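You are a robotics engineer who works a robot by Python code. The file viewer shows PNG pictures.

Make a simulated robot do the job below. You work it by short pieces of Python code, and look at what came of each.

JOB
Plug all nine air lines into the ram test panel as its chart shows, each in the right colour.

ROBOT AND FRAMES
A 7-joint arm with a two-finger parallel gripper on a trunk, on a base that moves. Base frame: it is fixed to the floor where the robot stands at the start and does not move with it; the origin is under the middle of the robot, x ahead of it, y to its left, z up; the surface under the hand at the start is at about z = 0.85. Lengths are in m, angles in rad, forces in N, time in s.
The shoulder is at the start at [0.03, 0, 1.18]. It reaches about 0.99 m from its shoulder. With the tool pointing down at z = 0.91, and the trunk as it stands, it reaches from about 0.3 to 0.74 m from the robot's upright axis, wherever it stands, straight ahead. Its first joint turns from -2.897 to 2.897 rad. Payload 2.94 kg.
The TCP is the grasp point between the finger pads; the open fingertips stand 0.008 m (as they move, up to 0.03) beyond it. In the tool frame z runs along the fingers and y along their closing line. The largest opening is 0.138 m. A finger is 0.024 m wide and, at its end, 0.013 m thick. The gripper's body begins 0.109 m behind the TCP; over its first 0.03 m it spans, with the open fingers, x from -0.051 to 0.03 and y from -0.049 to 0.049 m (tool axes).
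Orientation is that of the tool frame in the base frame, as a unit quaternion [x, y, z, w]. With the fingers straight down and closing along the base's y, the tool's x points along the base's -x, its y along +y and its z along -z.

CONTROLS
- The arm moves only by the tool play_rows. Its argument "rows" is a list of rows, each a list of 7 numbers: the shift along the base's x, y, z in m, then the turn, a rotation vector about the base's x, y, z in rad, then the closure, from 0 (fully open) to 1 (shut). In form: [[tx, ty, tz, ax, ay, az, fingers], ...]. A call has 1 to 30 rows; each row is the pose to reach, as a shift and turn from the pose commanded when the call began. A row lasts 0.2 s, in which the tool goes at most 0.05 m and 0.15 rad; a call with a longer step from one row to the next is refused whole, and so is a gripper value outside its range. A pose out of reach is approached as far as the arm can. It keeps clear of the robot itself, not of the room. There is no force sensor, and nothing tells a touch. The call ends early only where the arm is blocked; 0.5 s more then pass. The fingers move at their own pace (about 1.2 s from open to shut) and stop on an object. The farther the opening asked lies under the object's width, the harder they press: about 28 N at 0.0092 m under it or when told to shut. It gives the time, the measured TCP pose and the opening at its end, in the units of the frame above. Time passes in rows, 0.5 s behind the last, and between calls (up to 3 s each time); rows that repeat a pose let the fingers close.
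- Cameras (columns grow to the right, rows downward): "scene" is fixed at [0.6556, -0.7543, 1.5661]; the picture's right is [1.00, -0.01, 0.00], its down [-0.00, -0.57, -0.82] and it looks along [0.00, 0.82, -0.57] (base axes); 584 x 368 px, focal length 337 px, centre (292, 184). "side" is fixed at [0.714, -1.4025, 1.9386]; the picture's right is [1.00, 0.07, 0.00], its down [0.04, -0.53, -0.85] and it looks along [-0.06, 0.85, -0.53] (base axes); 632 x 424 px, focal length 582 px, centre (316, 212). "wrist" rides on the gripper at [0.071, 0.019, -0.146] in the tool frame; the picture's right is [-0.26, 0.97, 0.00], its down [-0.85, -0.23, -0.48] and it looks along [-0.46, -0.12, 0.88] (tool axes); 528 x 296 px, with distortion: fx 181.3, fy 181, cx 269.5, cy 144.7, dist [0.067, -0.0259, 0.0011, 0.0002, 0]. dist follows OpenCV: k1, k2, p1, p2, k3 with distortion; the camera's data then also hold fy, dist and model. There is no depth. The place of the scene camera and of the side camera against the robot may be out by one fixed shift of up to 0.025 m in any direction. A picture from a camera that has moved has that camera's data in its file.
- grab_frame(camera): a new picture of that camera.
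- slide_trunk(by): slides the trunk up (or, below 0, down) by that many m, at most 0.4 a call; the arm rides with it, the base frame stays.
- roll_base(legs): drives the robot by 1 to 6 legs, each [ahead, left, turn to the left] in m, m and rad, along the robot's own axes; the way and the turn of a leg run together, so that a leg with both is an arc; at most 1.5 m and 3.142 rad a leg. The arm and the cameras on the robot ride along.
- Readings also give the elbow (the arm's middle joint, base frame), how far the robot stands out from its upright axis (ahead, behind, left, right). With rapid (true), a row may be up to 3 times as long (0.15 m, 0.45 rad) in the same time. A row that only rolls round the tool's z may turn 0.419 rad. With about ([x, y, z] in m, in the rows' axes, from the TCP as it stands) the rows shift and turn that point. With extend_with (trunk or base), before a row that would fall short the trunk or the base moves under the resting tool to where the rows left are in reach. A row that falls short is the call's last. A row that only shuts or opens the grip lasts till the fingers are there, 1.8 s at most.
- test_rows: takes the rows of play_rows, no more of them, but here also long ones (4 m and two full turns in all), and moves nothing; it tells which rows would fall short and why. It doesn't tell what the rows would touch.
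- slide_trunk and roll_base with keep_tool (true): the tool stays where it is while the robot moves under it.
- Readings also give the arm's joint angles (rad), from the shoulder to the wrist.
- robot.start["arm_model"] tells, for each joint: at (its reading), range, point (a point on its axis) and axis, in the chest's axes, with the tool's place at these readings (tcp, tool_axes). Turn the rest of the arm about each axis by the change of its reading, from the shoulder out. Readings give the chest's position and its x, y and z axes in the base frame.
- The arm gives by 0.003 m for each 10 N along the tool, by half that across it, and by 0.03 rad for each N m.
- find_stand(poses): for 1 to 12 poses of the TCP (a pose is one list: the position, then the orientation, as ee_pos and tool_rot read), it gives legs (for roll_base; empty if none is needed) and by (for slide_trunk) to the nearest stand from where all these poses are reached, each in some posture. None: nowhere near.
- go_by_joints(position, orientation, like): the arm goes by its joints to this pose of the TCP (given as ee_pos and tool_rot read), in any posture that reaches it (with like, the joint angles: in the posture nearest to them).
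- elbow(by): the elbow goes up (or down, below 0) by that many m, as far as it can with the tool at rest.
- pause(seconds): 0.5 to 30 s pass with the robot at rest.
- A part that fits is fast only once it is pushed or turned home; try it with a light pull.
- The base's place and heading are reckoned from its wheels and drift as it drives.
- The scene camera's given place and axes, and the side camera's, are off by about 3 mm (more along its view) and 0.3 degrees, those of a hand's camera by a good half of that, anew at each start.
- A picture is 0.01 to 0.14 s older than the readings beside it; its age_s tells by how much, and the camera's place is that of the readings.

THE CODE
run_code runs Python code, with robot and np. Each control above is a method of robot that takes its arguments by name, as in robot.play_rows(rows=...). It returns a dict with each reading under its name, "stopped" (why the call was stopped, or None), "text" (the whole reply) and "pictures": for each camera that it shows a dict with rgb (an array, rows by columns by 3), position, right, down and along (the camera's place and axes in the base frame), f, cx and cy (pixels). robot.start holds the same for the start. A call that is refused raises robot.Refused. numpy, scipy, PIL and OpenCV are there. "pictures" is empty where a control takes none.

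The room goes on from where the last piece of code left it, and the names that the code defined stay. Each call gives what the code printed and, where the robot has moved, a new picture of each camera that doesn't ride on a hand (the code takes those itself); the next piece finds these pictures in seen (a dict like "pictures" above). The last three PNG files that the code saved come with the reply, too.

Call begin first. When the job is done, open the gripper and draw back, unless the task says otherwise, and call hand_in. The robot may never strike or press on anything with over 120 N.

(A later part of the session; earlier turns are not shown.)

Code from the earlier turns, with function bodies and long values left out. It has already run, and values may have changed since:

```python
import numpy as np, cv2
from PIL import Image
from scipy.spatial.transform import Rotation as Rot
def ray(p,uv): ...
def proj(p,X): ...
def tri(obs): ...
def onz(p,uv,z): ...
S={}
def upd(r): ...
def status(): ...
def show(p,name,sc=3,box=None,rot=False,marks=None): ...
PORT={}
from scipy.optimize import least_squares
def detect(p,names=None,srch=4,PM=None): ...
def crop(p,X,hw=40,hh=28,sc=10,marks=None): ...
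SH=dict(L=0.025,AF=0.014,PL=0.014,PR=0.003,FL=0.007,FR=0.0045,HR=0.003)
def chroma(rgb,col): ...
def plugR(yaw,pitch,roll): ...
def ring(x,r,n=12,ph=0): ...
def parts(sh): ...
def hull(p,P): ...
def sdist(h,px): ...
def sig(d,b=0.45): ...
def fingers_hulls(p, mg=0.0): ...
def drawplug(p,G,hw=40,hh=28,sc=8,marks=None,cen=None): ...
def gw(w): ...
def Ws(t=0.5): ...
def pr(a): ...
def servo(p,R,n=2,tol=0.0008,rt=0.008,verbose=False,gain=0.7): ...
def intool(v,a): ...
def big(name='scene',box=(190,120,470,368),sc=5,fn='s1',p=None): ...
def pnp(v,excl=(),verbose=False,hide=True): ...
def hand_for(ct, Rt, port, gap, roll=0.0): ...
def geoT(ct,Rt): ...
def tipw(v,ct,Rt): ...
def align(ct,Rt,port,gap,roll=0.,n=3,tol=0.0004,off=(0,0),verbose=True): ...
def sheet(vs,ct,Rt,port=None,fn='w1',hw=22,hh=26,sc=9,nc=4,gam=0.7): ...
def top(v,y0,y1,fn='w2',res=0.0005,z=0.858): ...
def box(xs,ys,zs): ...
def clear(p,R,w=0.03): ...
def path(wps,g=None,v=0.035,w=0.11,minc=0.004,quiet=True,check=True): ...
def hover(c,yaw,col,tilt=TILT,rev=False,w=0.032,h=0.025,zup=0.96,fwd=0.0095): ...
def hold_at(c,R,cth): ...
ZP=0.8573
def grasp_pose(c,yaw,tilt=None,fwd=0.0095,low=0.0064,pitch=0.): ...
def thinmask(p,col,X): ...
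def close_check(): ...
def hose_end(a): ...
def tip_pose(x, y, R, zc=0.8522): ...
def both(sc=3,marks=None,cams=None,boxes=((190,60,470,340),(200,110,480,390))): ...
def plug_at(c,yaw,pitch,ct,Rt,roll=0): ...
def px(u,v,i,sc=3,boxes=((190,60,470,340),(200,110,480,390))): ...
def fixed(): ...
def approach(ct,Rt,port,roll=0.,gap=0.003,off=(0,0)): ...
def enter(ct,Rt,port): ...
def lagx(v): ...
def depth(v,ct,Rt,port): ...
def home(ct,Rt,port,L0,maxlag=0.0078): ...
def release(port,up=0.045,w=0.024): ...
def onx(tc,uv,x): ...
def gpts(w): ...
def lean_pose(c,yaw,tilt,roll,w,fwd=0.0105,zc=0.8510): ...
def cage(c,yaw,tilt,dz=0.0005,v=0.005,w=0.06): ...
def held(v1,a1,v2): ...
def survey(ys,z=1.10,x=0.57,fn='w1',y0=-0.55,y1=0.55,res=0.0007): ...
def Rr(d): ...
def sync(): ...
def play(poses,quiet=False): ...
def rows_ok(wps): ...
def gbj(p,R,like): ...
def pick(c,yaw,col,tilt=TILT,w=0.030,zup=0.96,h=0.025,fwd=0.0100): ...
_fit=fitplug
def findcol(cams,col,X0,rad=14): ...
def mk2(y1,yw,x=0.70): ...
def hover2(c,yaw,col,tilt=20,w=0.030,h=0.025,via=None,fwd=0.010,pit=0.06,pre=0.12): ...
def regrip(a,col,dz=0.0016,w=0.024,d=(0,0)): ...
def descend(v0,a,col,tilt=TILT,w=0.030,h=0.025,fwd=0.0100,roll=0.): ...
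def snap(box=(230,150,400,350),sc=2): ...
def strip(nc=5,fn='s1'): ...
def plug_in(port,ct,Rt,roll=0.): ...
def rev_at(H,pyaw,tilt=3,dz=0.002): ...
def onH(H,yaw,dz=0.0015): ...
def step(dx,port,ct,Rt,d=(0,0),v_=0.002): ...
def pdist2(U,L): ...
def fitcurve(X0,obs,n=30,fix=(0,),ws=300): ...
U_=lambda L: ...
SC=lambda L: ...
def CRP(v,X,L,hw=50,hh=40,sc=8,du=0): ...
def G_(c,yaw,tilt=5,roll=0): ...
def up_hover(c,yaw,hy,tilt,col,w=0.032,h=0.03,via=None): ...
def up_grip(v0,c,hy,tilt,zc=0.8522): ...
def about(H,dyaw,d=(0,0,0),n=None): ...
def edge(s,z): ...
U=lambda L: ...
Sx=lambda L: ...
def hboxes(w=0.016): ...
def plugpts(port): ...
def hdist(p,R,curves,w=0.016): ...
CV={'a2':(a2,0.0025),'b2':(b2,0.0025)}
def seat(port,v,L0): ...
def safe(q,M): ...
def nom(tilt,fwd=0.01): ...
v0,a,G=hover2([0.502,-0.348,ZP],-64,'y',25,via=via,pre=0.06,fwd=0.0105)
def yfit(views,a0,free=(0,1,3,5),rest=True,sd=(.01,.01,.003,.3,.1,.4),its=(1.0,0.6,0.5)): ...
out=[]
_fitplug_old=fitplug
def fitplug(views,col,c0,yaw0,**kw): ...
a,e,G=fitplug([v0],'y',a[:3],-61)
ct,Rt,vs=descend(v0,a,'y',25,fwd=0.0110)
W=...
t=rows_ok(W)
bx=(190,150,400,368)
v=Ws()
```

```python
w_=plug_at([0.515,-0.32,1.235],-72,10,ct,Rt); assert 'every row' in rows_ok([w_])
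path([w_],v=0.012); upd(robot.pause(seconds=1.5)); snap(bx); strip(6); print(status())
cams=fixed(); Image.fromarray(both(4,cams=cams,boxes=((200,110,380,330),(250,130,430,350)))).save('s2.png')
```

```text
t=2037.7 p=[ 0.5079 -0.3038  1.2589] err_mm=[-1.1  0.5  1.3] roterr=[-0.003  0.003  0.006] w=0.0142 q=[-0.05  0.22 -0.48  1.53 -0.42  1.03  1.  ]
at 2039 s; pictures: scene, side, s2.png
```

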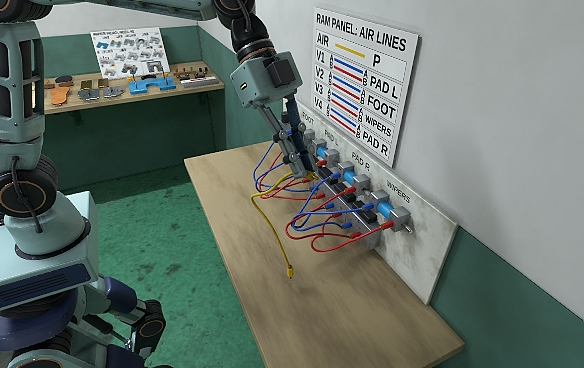

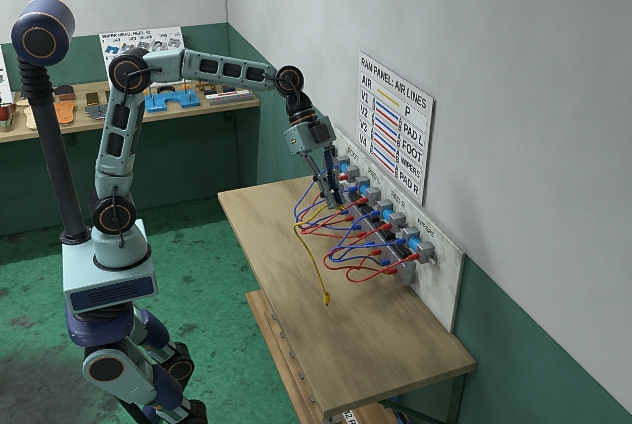

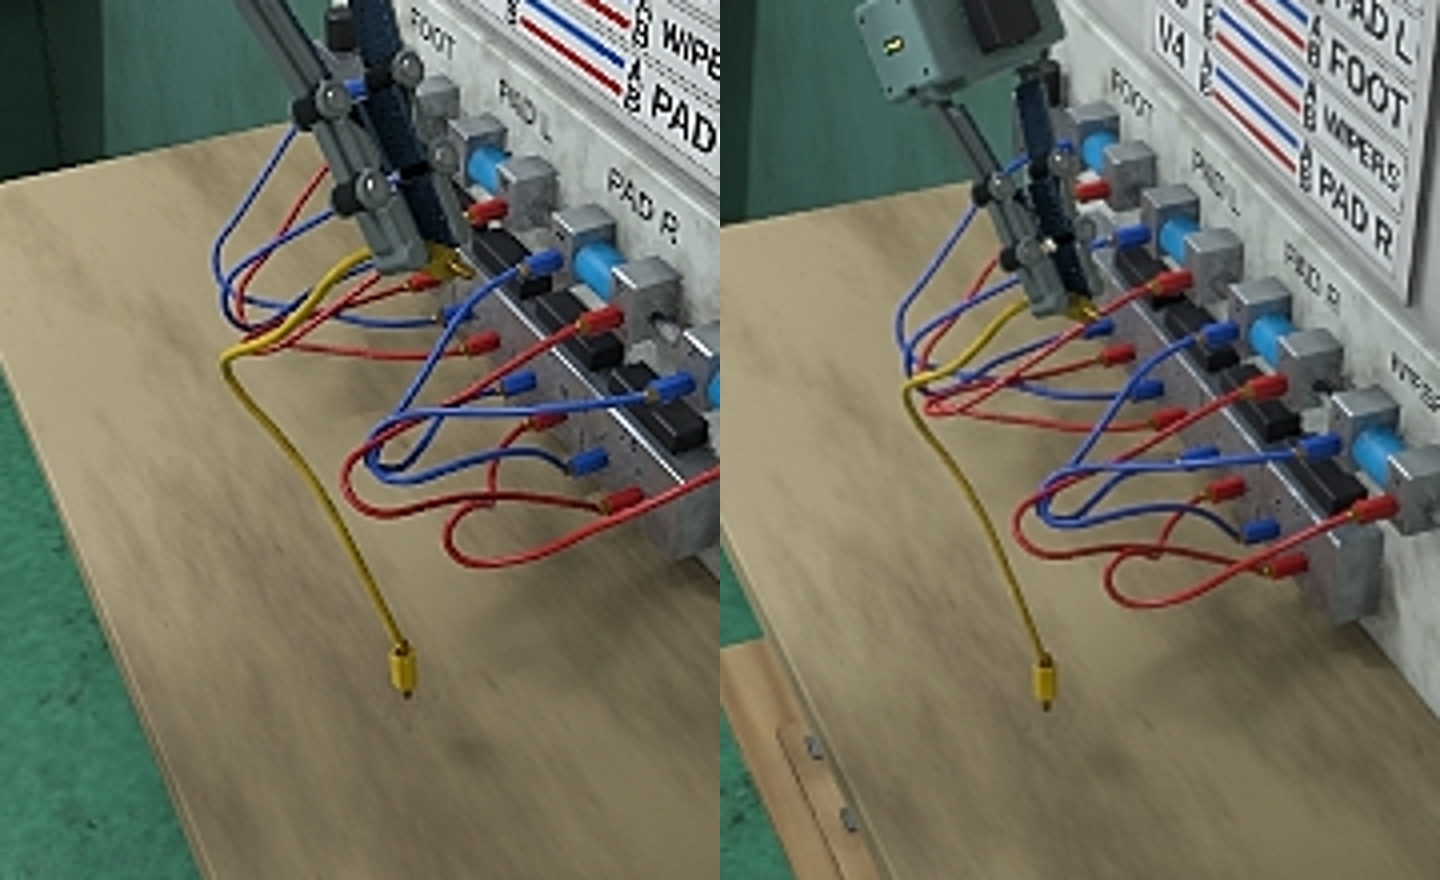

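```python
def ytip(cams,guess):
    obs=[]
    for c in cams:
        im=c['rgb'].astype(float); ch=np.minimum(im[...,0],im[...,1]*1.25)-im[...,2]; m=(ch>75)&(im[...,2]<70)
        g=proj(c,guess)[0]; yy,xx=np.nonzero(m); k=np.hypot(xx-g[0],yy-g[1])<30; yy,xx=yy[k],xx[k]
        k=yy>=yy.max()-7; obs.append((c,(xx[k].mean(),yy[k].mean())))
    return tri(obs)
for i in range(4):
    upd(robot.pause(seconds=0.7)); print(ytip(fixed(),[0.49,-0.23,0.89]))
W=[plug_at([0.48,-0.30,1.26],-75,10,ct,Rt),plug_at([0.48,-0.1,1.26],-75,10,ct,Rt),plug_at([0.48,0.1,1.26],-75,10,ct,Rt),plug_at([0.49,0.22,1.26],-75,10,ct,Rt),plug_at([0.51,0.32,1.25],-75,10,ct,Rt),plug_at([0.53,0.31,1.15],-70,10,ct,Rt),plug_at([0.56,0.30,1.05],-55,5,ct,Rt)]
print(rows_ok(W))
```

```text
(array([ 0.5085, -0.2311,  0.8895]), [0.002887884719032876, 0.0028878847190327377])
(array([ 0.5062, -0.2533,  0.9133]), [0.0017228322990711148, 0.0017228322990713956])
(array([ 0.5063, -0.2536,  0.9135]), [0.0017246294330143916, 0.0017246294330144536])
(array([ 0.5061, -0.254 ,  0.914 ]), [0.0017090566281937536, 0.0017090566281936623])
would fall short: row 5, 6 (row 5: joint 6 at its end (1 is at the shoulder); short by 0.053 m and 0.0 rad; another posture of the arm reaches the last pose; with extend_with the robot looks for a place from which the rows are in reach)
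at 2045 s; pictures: scene, side
```

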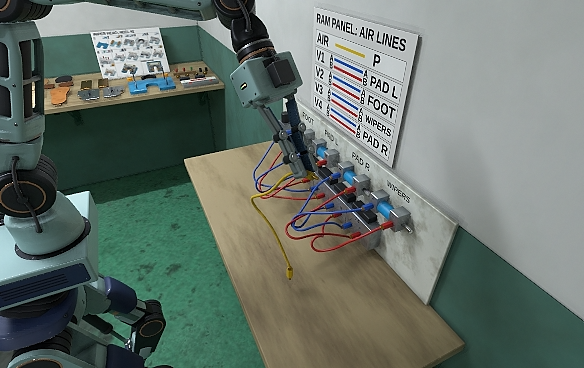

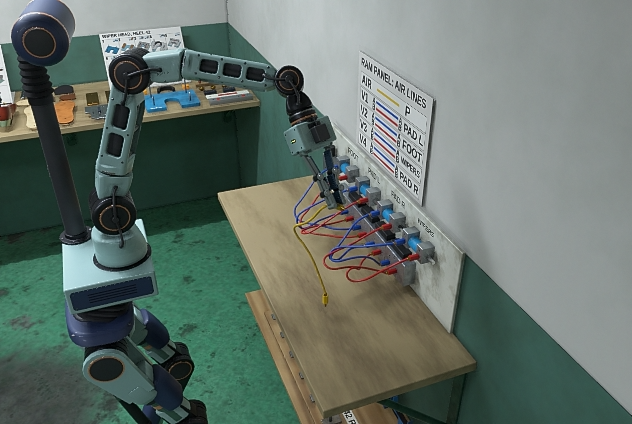

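```python
for yw,pt in ((-60,5),(-50,5),(-40,5),(-50,0),(-30,5)):
    off=Rot.from_rotvec([0,0,np.radians(yw+72)]).as_matrix()@np.array([-0.008,0.09,0])
    Q=lambda x,y,z:np.array([x,y,z])-off
    W=[plug_at([0.49,-0.31,1.25],-72,8,ct,Rt),plug_at(Q(0.475,-0.1,1.255),yw,pt,ct,Rt),plug_at(Q(0.475,0.1,1.255),yw,pt,ct,Rt),plug_at(Q(0.48,0.28,1.255),yw,pt,ct,Rt),plug_at(Q(0.50,0.39,1.245),yw,pt,ct,Rt),plug_at(Q(0.51,0.37,1.15),yw,pt,ct,Rt),plug_at([0.57,0.31,1.05],-35,0,ct,Rt),plug_at([0.62,0.31,0.94],0,0,ct,Rt,-36),hand_for(ct,Rt,'P',-0.026,-36)]
    print(yw,pt,off,rows_ok(W)[:140])
```

```text
-60 5 [-0.0265  0.0864  0.    ] every row is in reach
-50 5 [-0.0411  0.0804  0.    ] every row is in reach
-40 5 [-0.0545  0.0721  0.    ] every row is in reach
-50 0 [-0.0411  0.0804  0.    ] every row is in reach
-30 5 [-0.0662  0.0615  0.    ] every row is in reach
at 2045 s; pictures: scene, side
```

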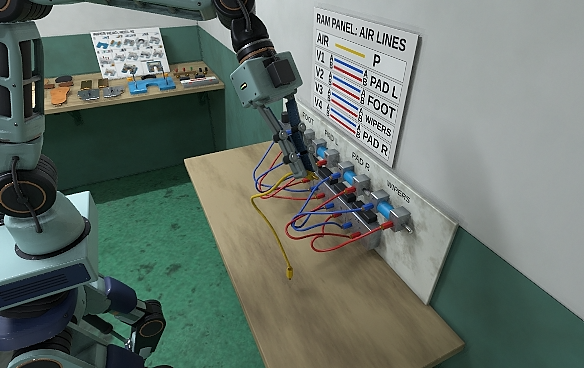

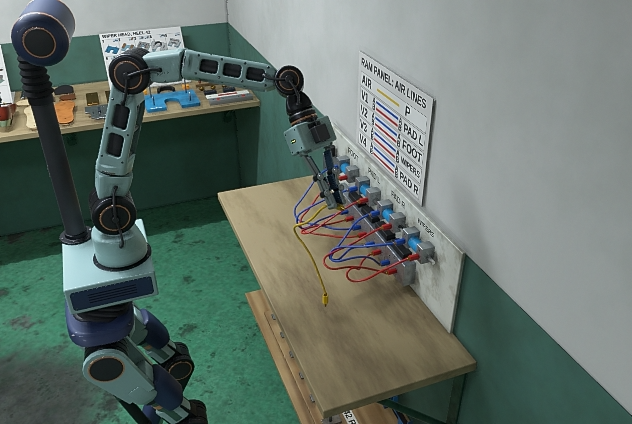

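```python
yw,pt=-50,5
off=Rot.from_rotvec([0,0,np.radians(yw+72)]).as_matrix()@np.array([-0.008,0.09,0])
W=[plug_at([0.49,-0.31,1.25],-72,8,ct,Rt),plug_at(Q(0.47,-0.1,1.255),yw,pt,ct,Rt),plug_at(Q(0.47,0.1,1.255),yw,pt,ct,Rt),plug_at(Q(0.48,0.28,1.255),yw,pt,ct,Rt),plug_at(Q(0.50,0.39,1.245),yw,pt,ct,Rt)]
assert 'every row' in rows_ok(W)
ims=[]; bx=(170,70,380,300)
for w_ in W:
    path([w_],v=0.015,w=0.05); snap(bx); print(status())
upd(robot.pause(seconds=2)); snap(bx); strip(3)
cams=fixed(); print(ytip(cams,[0.50,0.39,0.89]))
Image.fromarray(both(5,cams=cams,boxes=((170,60,310,210),(210,90,350,240)))).save('s2.png')
```

```text
t=2046.4 p=[ 0.4825 -0.2955  1.2745] err_mm=[-1.8 -0.5  1.3] roterr=[0.005 0.001 0.006] w=0.0142 q=[-0.05  0.15 -0.48  1.55 -0.39  1.09  0.96]
t=2048.9 p=[ 0.5008 -0.1687  1.2791] err_mm=[-0.2  0.9  0.1] roterr=[0.001 0.005 0.004] w=0.0142 q=[-0.17  0.01 -0.34  1.66 -0.37  1.09  0.81]
t=2052.4 p=[0.5021 0.0292 1.2802] err_mm=[ 1.1 -1.2  1.2] roterr=[-0.002  0.002 -0.   ] w=0.0142 q=[-0.41  0.06 -0.08  1.61 -0.5   1.31  1.29]
t=2055.7 p=[0.5112 0.2103 1.2807] err_mm=[ 0.2 -0.1  1.7] roterr=[-0.002  0.002 -0.   ] w=0.014 q=[-0.64  0.35  0.05  1.24 -0.54  1.56  1.56]
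t=2058.0 p=[0.5312 0.3209 1.2701] err_mm=[0.2 0.6 1.1] roterr=[-0.002  0.002 -0.   ] w=0.014 q=[-0.77  0.68  0.06  0.74 -0.57  1.77  1.59]
(array([0.4854, 0.3047, 0.9793]), [0.0019495635584215346, 0.0019495635584214465])
at 2062 s; pictures: scene, side, s1.png, s2.png
```

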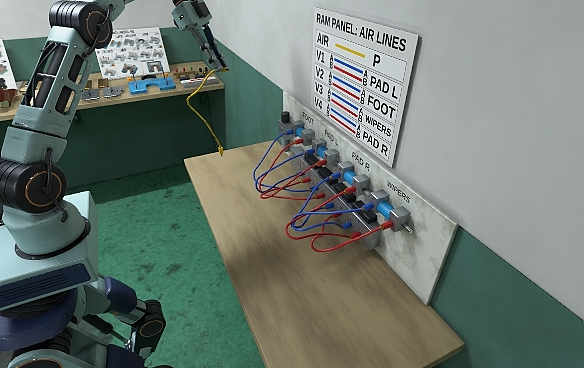

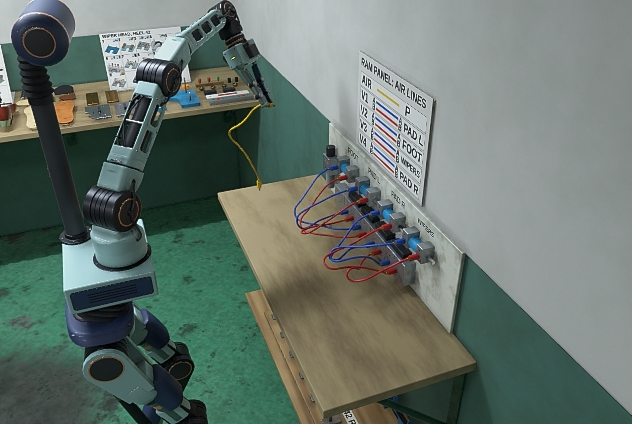

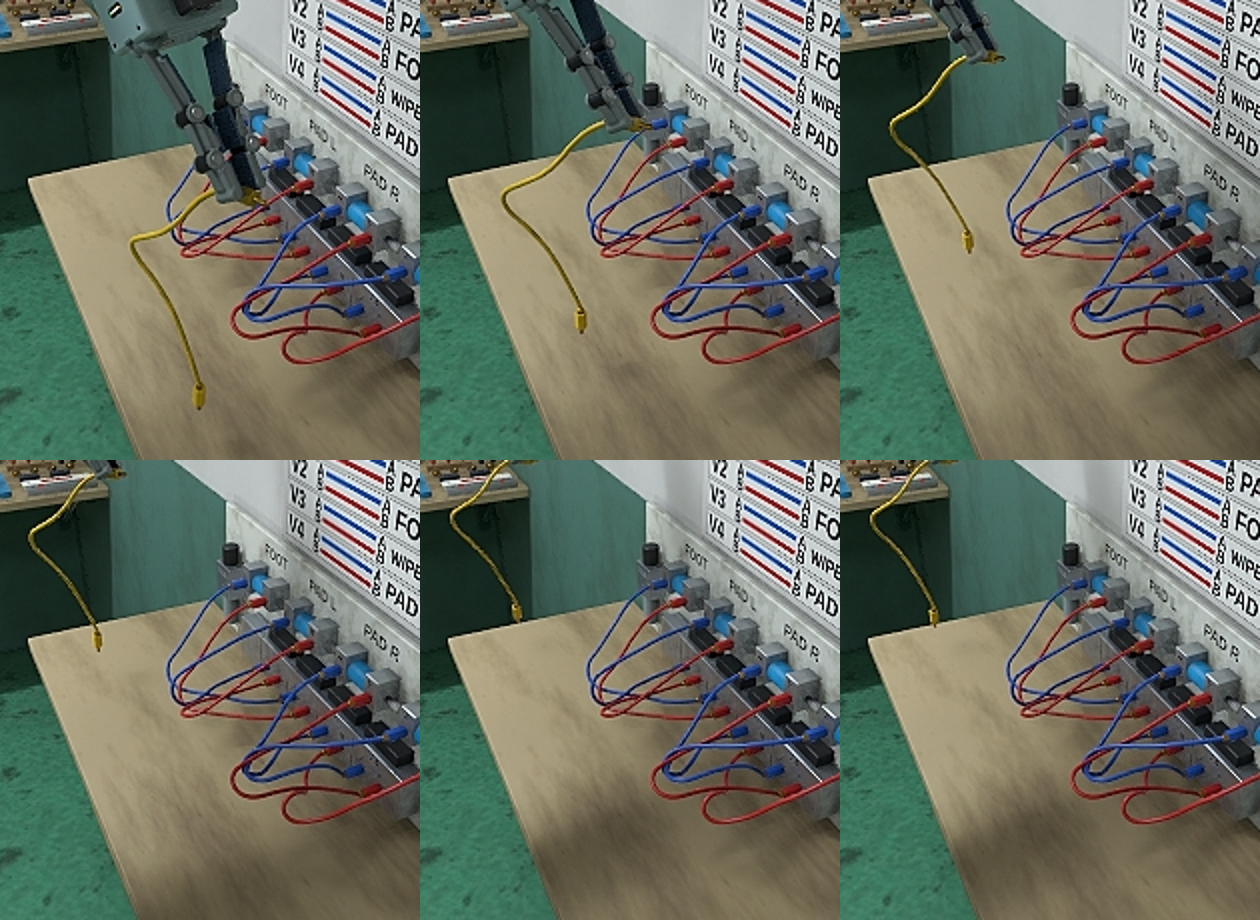

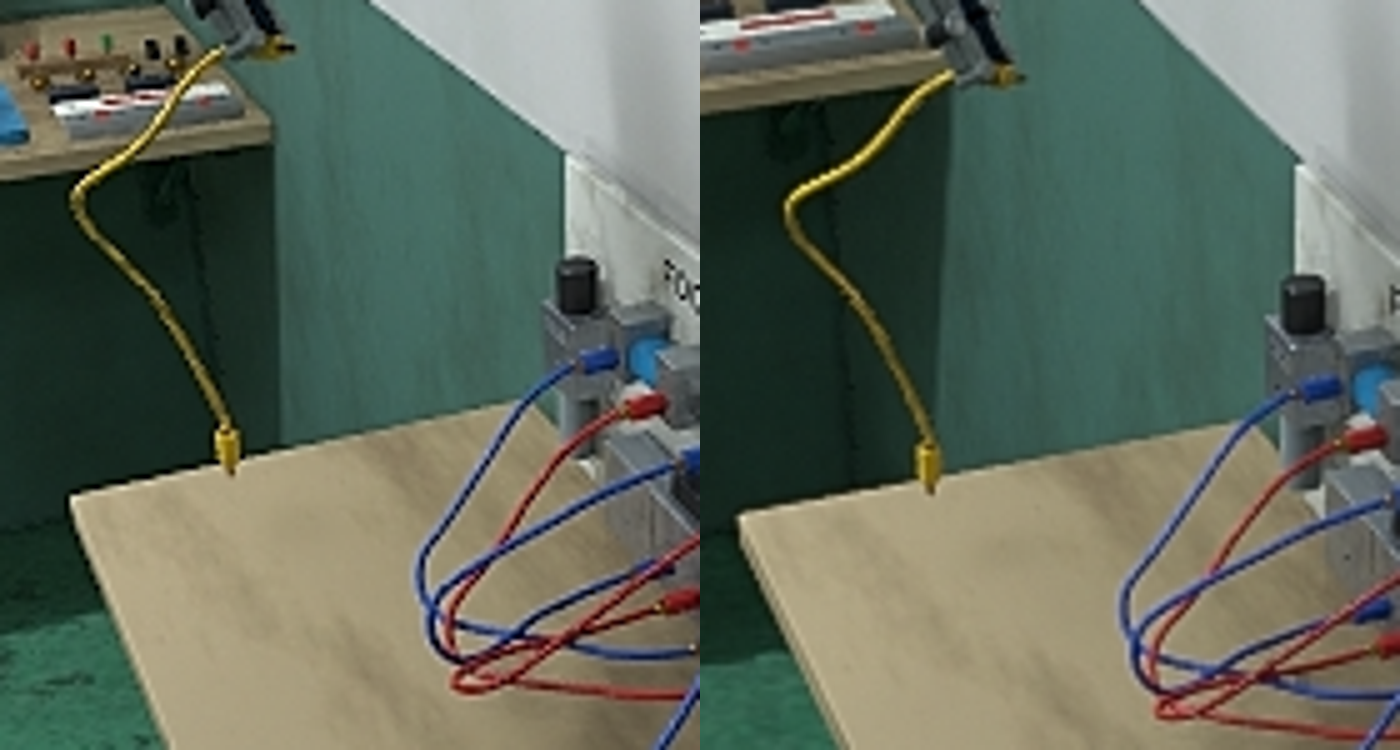

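```python
print([onz(cams[0],(216,155),z) for z in (0.87,0.89,0.91)])
W=[plug_at([0.605,0.33,1.235],-35,5,ct,Rt),plug_at([0.605,0.33,1.19],-35,5,ct,Rt),plug_at([0.60,0.325,1.15],-30,4,ct,Rt),plug_at([0.60,0.32,1.10],-25,3,ct,Rt),plug_at([0.60,0.31,1.05],-15,0,ct,Rt)]
t=rows_ok(W); print(t,[hdist(p,R,CV)[:2] for p,R in W]); assert 'every row' in t
ims=[]; bx=(170,60,320,220)
path(W[:1],v=0.01,w=0.03); upd(robot.pause(seconds=3)); snap(bx,3)
for w_ in W[1:3]:
    path([w_],v=0.006,w=0.05); snap(bx,3); print(status())
strip(3)
Image.fromarray(both(5,boxes=((170,60,310,210),(210,90,350,240)))).save('s2.png')
```

```text
[array([0.5139, 0.4482, 0.87  ]), array([0.507 , 0.4135, 0.89  ]), array([0.5001, 0.3788, 0.91  ])]
every row is in reach [(0.2493, 'FA'), (0.2112, 'a2'), (0.1777, 'a2'), (0.1377, 'a2'), (0.1, 'a2')]
t=2072.4 p=[0.5935 0.3372 1.215 ] err_mm=[ 1.1 -0.6  1. ] roterr=[0.    0.001 0.003] w=0.014 q=[-0.7   0.72  0.09  0.82 -0.57  1.5   1.39]
t=2074.1 p=[0.5871 0.331  1.1773] err_mm=[-0.  -0.5  3. ] roterr=[-0.     0.004  0.005] w=0.014 q=[-0.67  0.65  0.11  1.05 -0.56  1.33  1.38]
at 2075 s; pictures: scene, side, s1.png, s2.png
```

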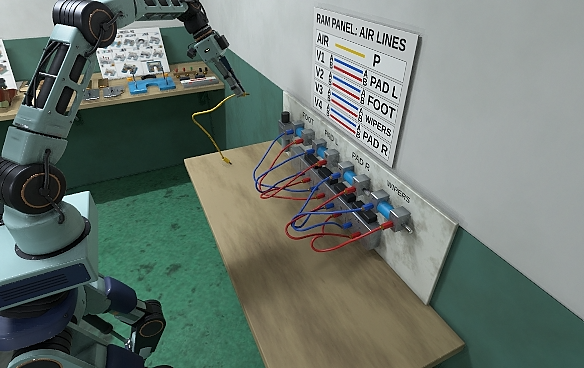

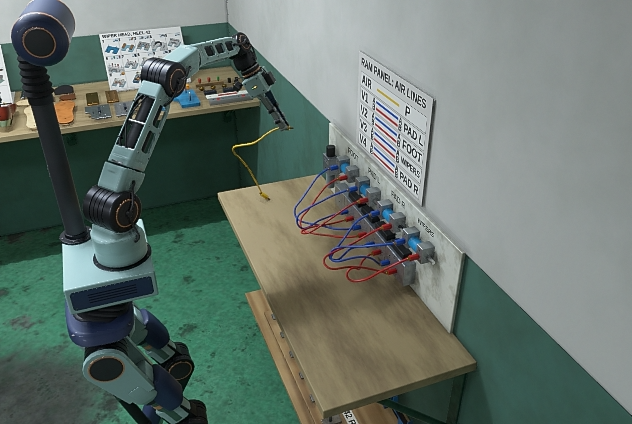

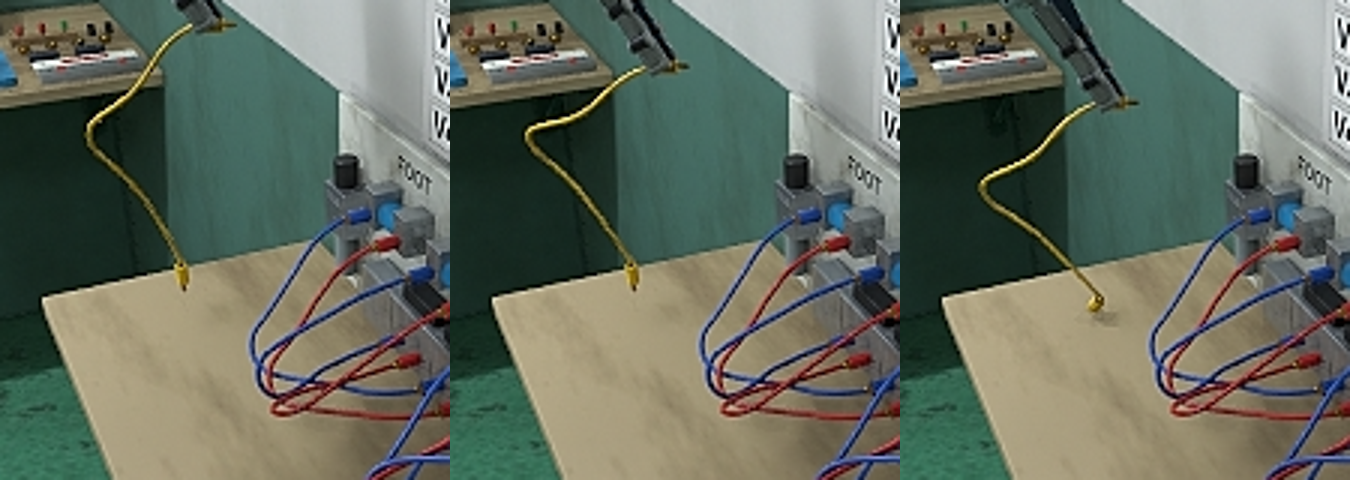

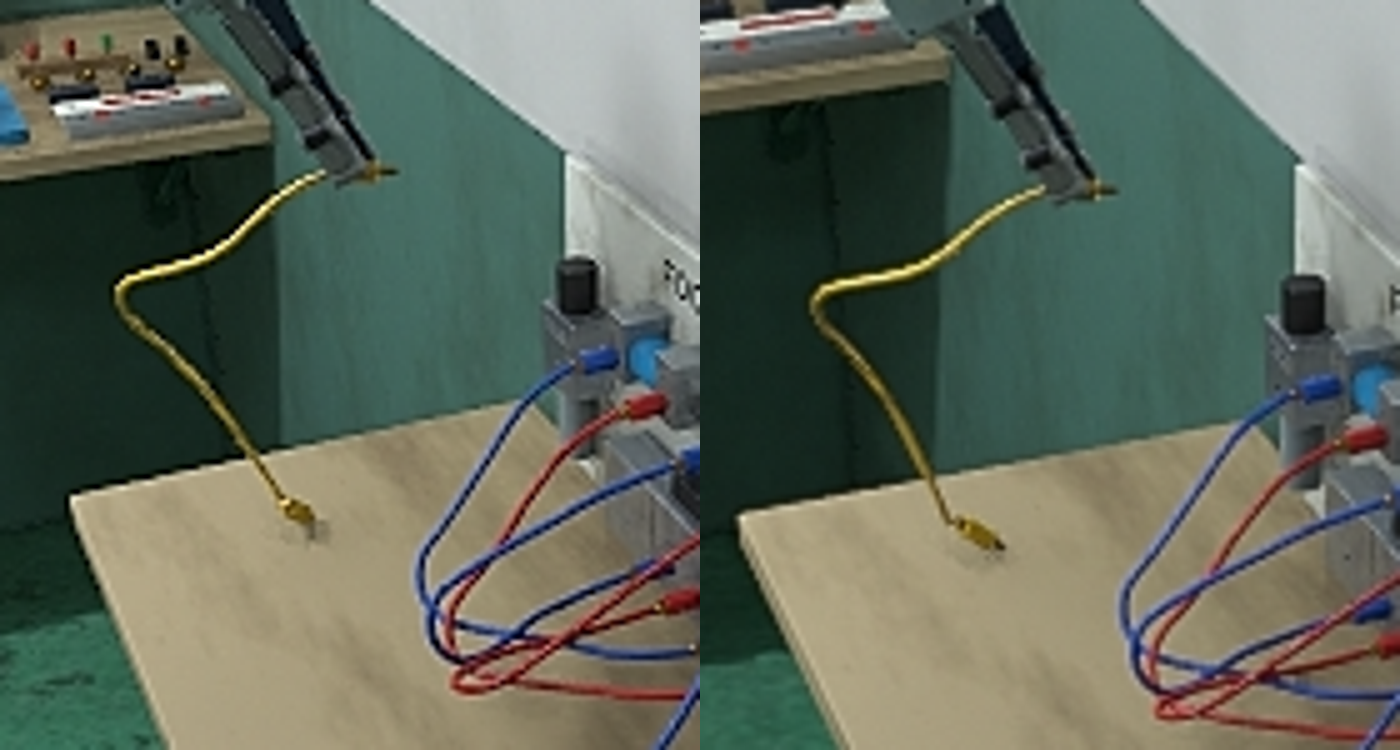

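```python
W=[plug_at([0.605,0.32,1.10],-25,3,ct,Rt),plug_at([0.61,0.315,1.05],-15,0,ct,Rt,-8),plug_at([0.625,0.31,1.0],-8,0,ct,Rt,-20),plug_at([0.64,0.30,0.95],0,0,ct,Rt,-32)]
t=rows_ok(W); print(t,[hdist(p,R,CV)[:2] for p,R in W]); assert 'every row' in t
ims=[]; bx=(170,80,320,220)
for w_ in W:
    path([w_],v=0.008,w=0.05); snap(bx,3); print(status())
strip(4)
Image.fromarray(both(5,boxes=((170,60,310,210),(210,90,350,240)))).save('s2.png')
v=pnp(Ws(),verbose=True); show(v,'w2',rot=True,sc=2);
```

```text
every row is in reach [(0.1353, 'a2'), (0.0989, 'a2'), (0.0739, 'a2'), (0.0683, 'a2')]
t=2080.0 p=[0.5932 0.3251 1.1262] err_mm=[ 1.2 -0.1  1.7] roterr=[-0.003  0.005 -0.001] w=0.014 q=[-0.63  0.64  0.12  1.21 -0.57  1.16  1.35]
t=2082.1 p=[0.5982 0.3204 1.0764] err_mm=[-0.3 -0.5  1.3] roterr=[-0.002  0.     0.004] w=0.014 q=[-0.59  0.72  0.17  1.2  -0.61  1.15  1.17]
t=2084.2 p=[0.6142 0.3189 1.0261] err_mm=[ 0.6 -0.7  2.1] roterr=[-0.003  0.002  0.003] w=0.014 q=[-0.65  0.9   0.13  1.07 -0.7   1.24  1.05]
t=2086.3 p=[0.6277 0.3133 0.9736] err_mm=[0.3 0.6 1.8] roterr=[-0.003 -0.007 -0.001] w=0.014 q=[-0.71  1.04  0.08  1.01 -0.82  1.25  0.96]
at 2087 s; pictures: scene, side, s1.png, s2.png, w2.png
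```

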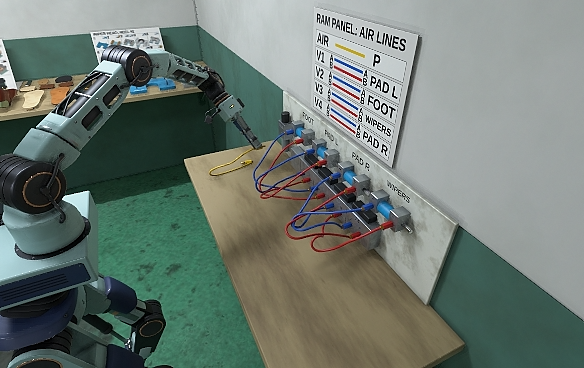

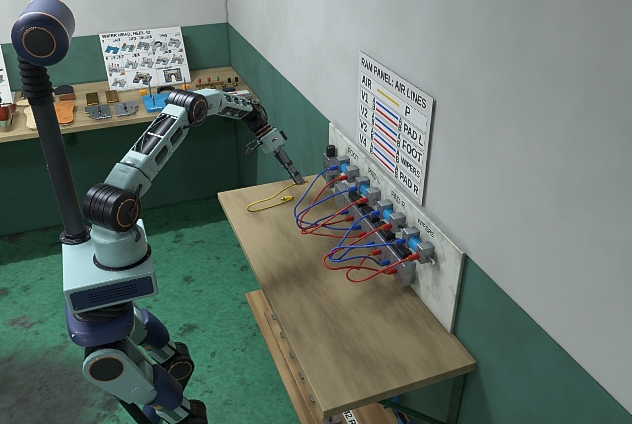

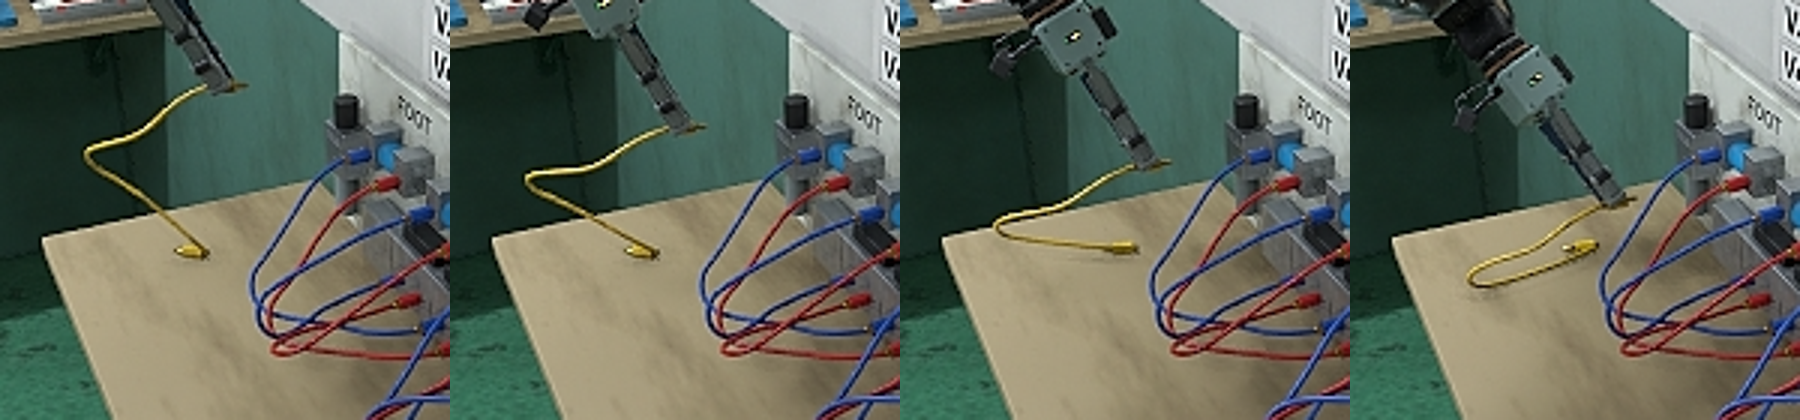

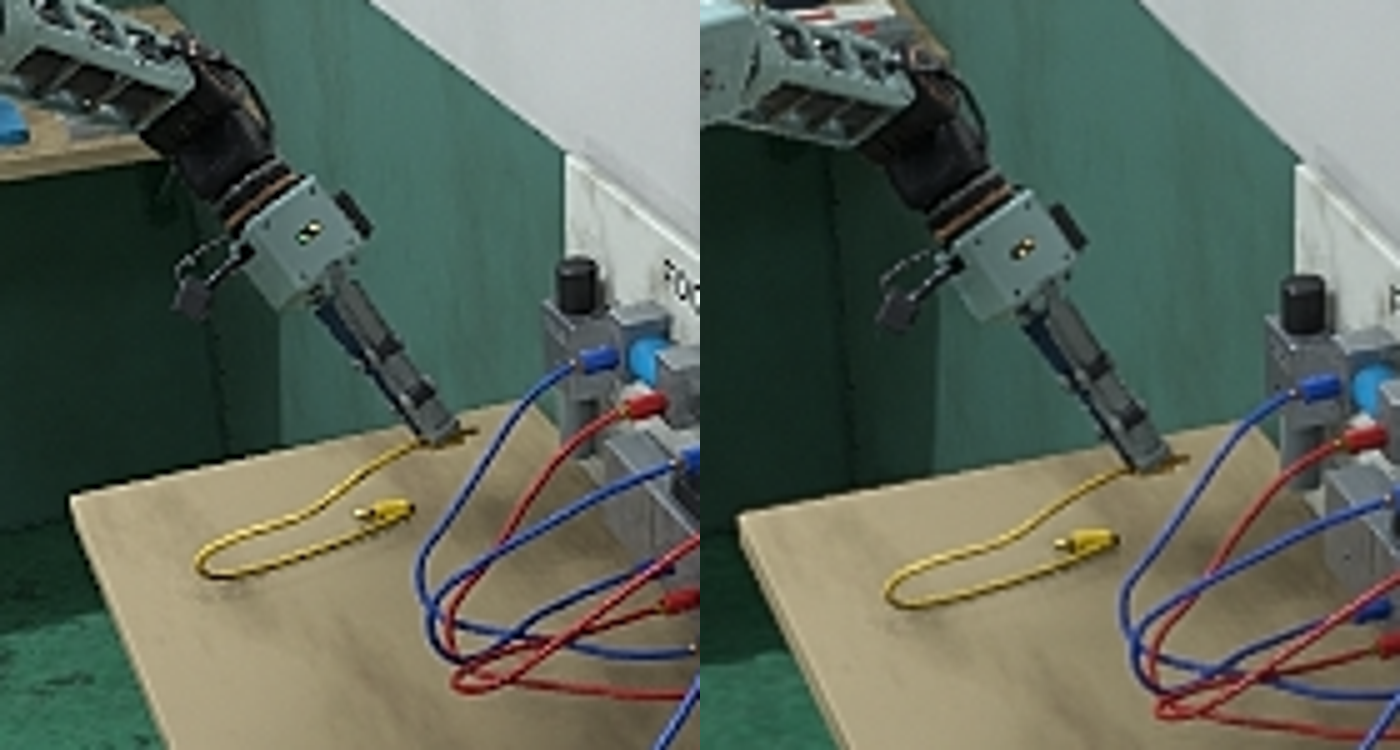

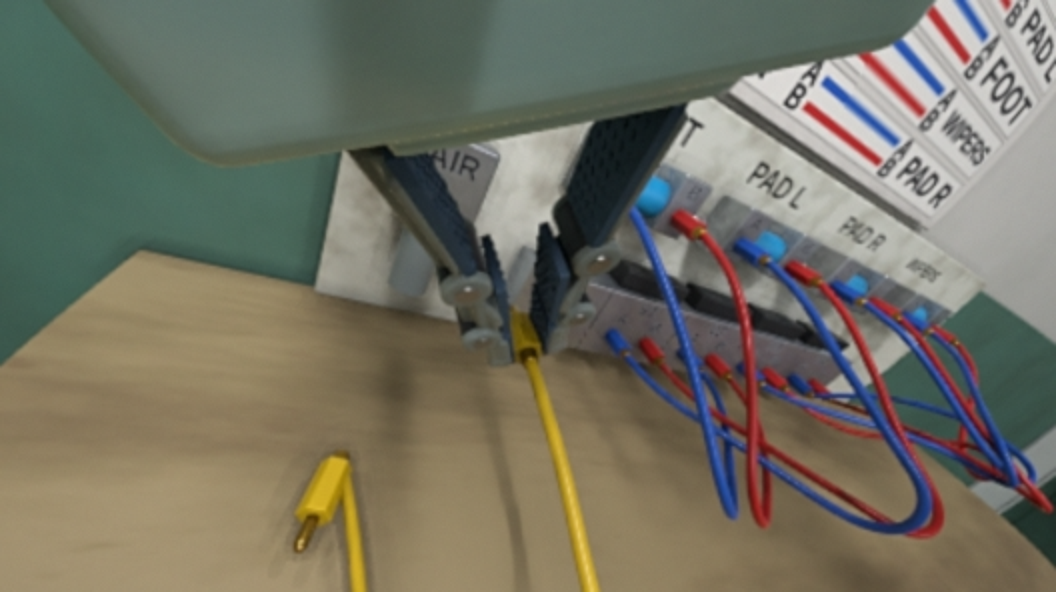

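```python
RL=-36
W=[plug_at([0.66,0.26,0.915],0,0,ct,Rt,RL),plug_at([0.685,0.225,0.904],0,0,ct,Rt,RL)]
t=rows_ok(W+[hand_for(ct,Rt,'P',-0.026,RL)]); print(t,[hdist(p,R,CV)[:3] for p,R in W]); assert 'every row' in t
path(W,v=0.012,w=0.05); va=pnp(Ws(),verbose=True); print(status())
show(va,'w2',rot=True,sc=3,marks=proj(va,[PORT['P'],PORT['AIR'],PORT['V1A']])); sheet([va],ct,Rt,'P',sc=12,hw=30,hh=30)
Image.fromarray(both(6,boxes=((215,90,335,210),(255,130,375,250)))).save('s2.png')
```

```text
every row is in reach [(0.0494, 'a2', 'kn'), (0.0262, 'a2', 'link')]
t=2089.4 p=[0.6718 0.2375 0.9273] err_mm=[-0.6 -1.7  2.4] roterr=[ 0.001  0.    -0.001] w=0.014 q=[-0.62  1.11  0.02  1.03 -0.86  1.14  0.92]
at 2089 s; pictures: scene, side, w2.png, w1.png, s2.png
```

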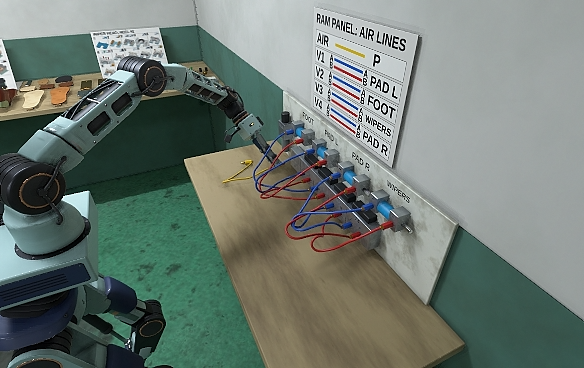

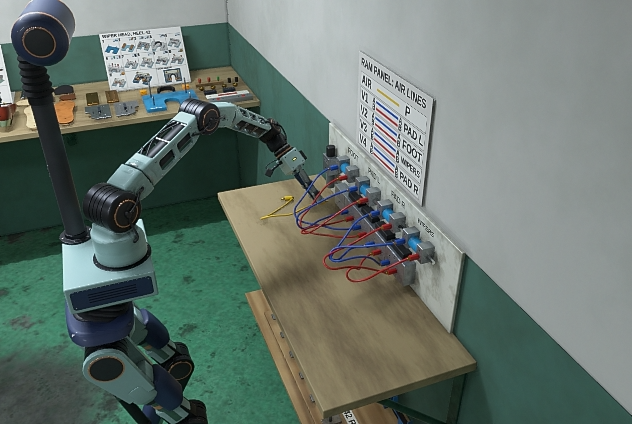

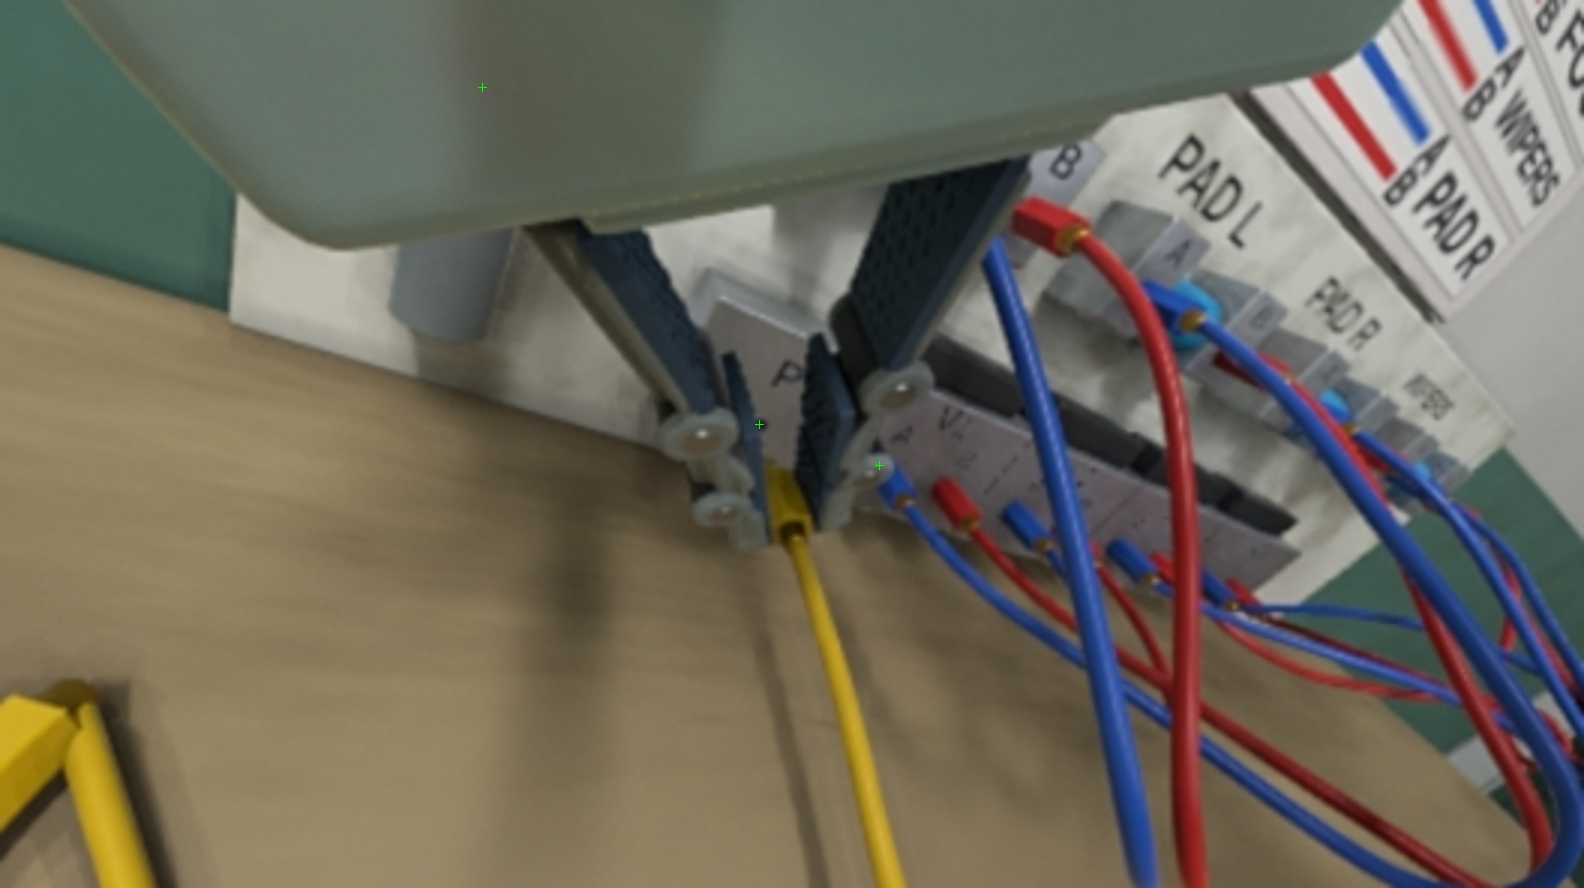

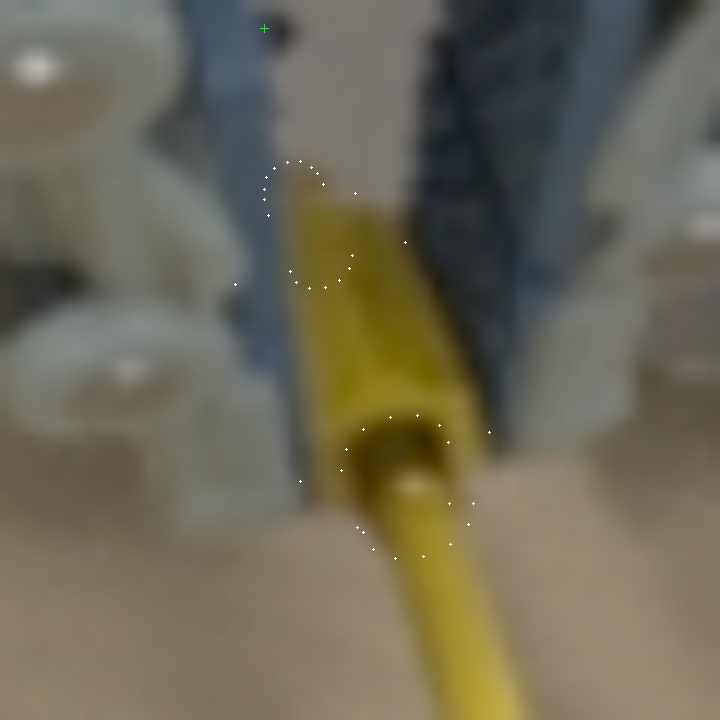

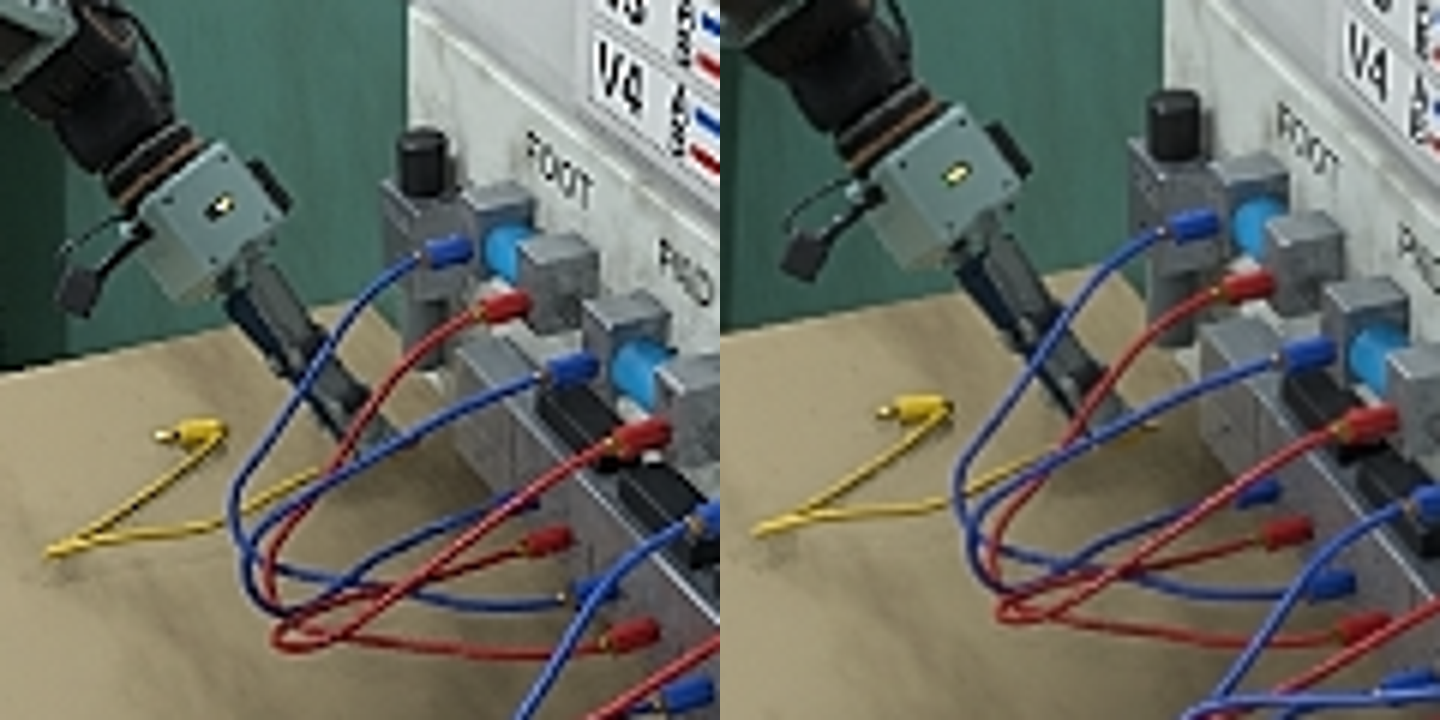

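```python
p,R=hand_for(ct,Rt,'P',0.022,RL); vv=[]
for d in (R[:,1]*0.006, R[:,1]*0.006+[0.008,0,0]-0.004*R[:,2]):
    path([(p+d,R)],v=0.008); q=Ws(); vv.append(q); D=detect(q,['P'],srch=3); print(D,proj(q,PORT['P']),np.round((q['tp']-S['cp'])*1000,1),np.round(Rot.from_matrix(q['tR']@R.T).as_rotvec(),3))
    if D:
        o,dd=ray(q,D['P'][:2]); X=o+dd*(PORT['P'][0]-o[0])/dd[0]; print('   hole-model',np.round((X-PORT['P'])*1000,2),'ray',dd)
sheet(vv,ct,Rt,'P',sc=12,hw=30,hh=34); show(vv[-1],'w2',rot=True,sc=2);
```

```text
{} [[272.6214 151.5718]] [ 0.3 -0.1  2.5] [ 0.003 -0.001  0.001]
{} [[271.0766 147.3854]] [-0.3 -0.1  1.7] [-0.005  0.004  0.002]
at 2092 s; pictures: scene, side, w1.png, w2.png
```

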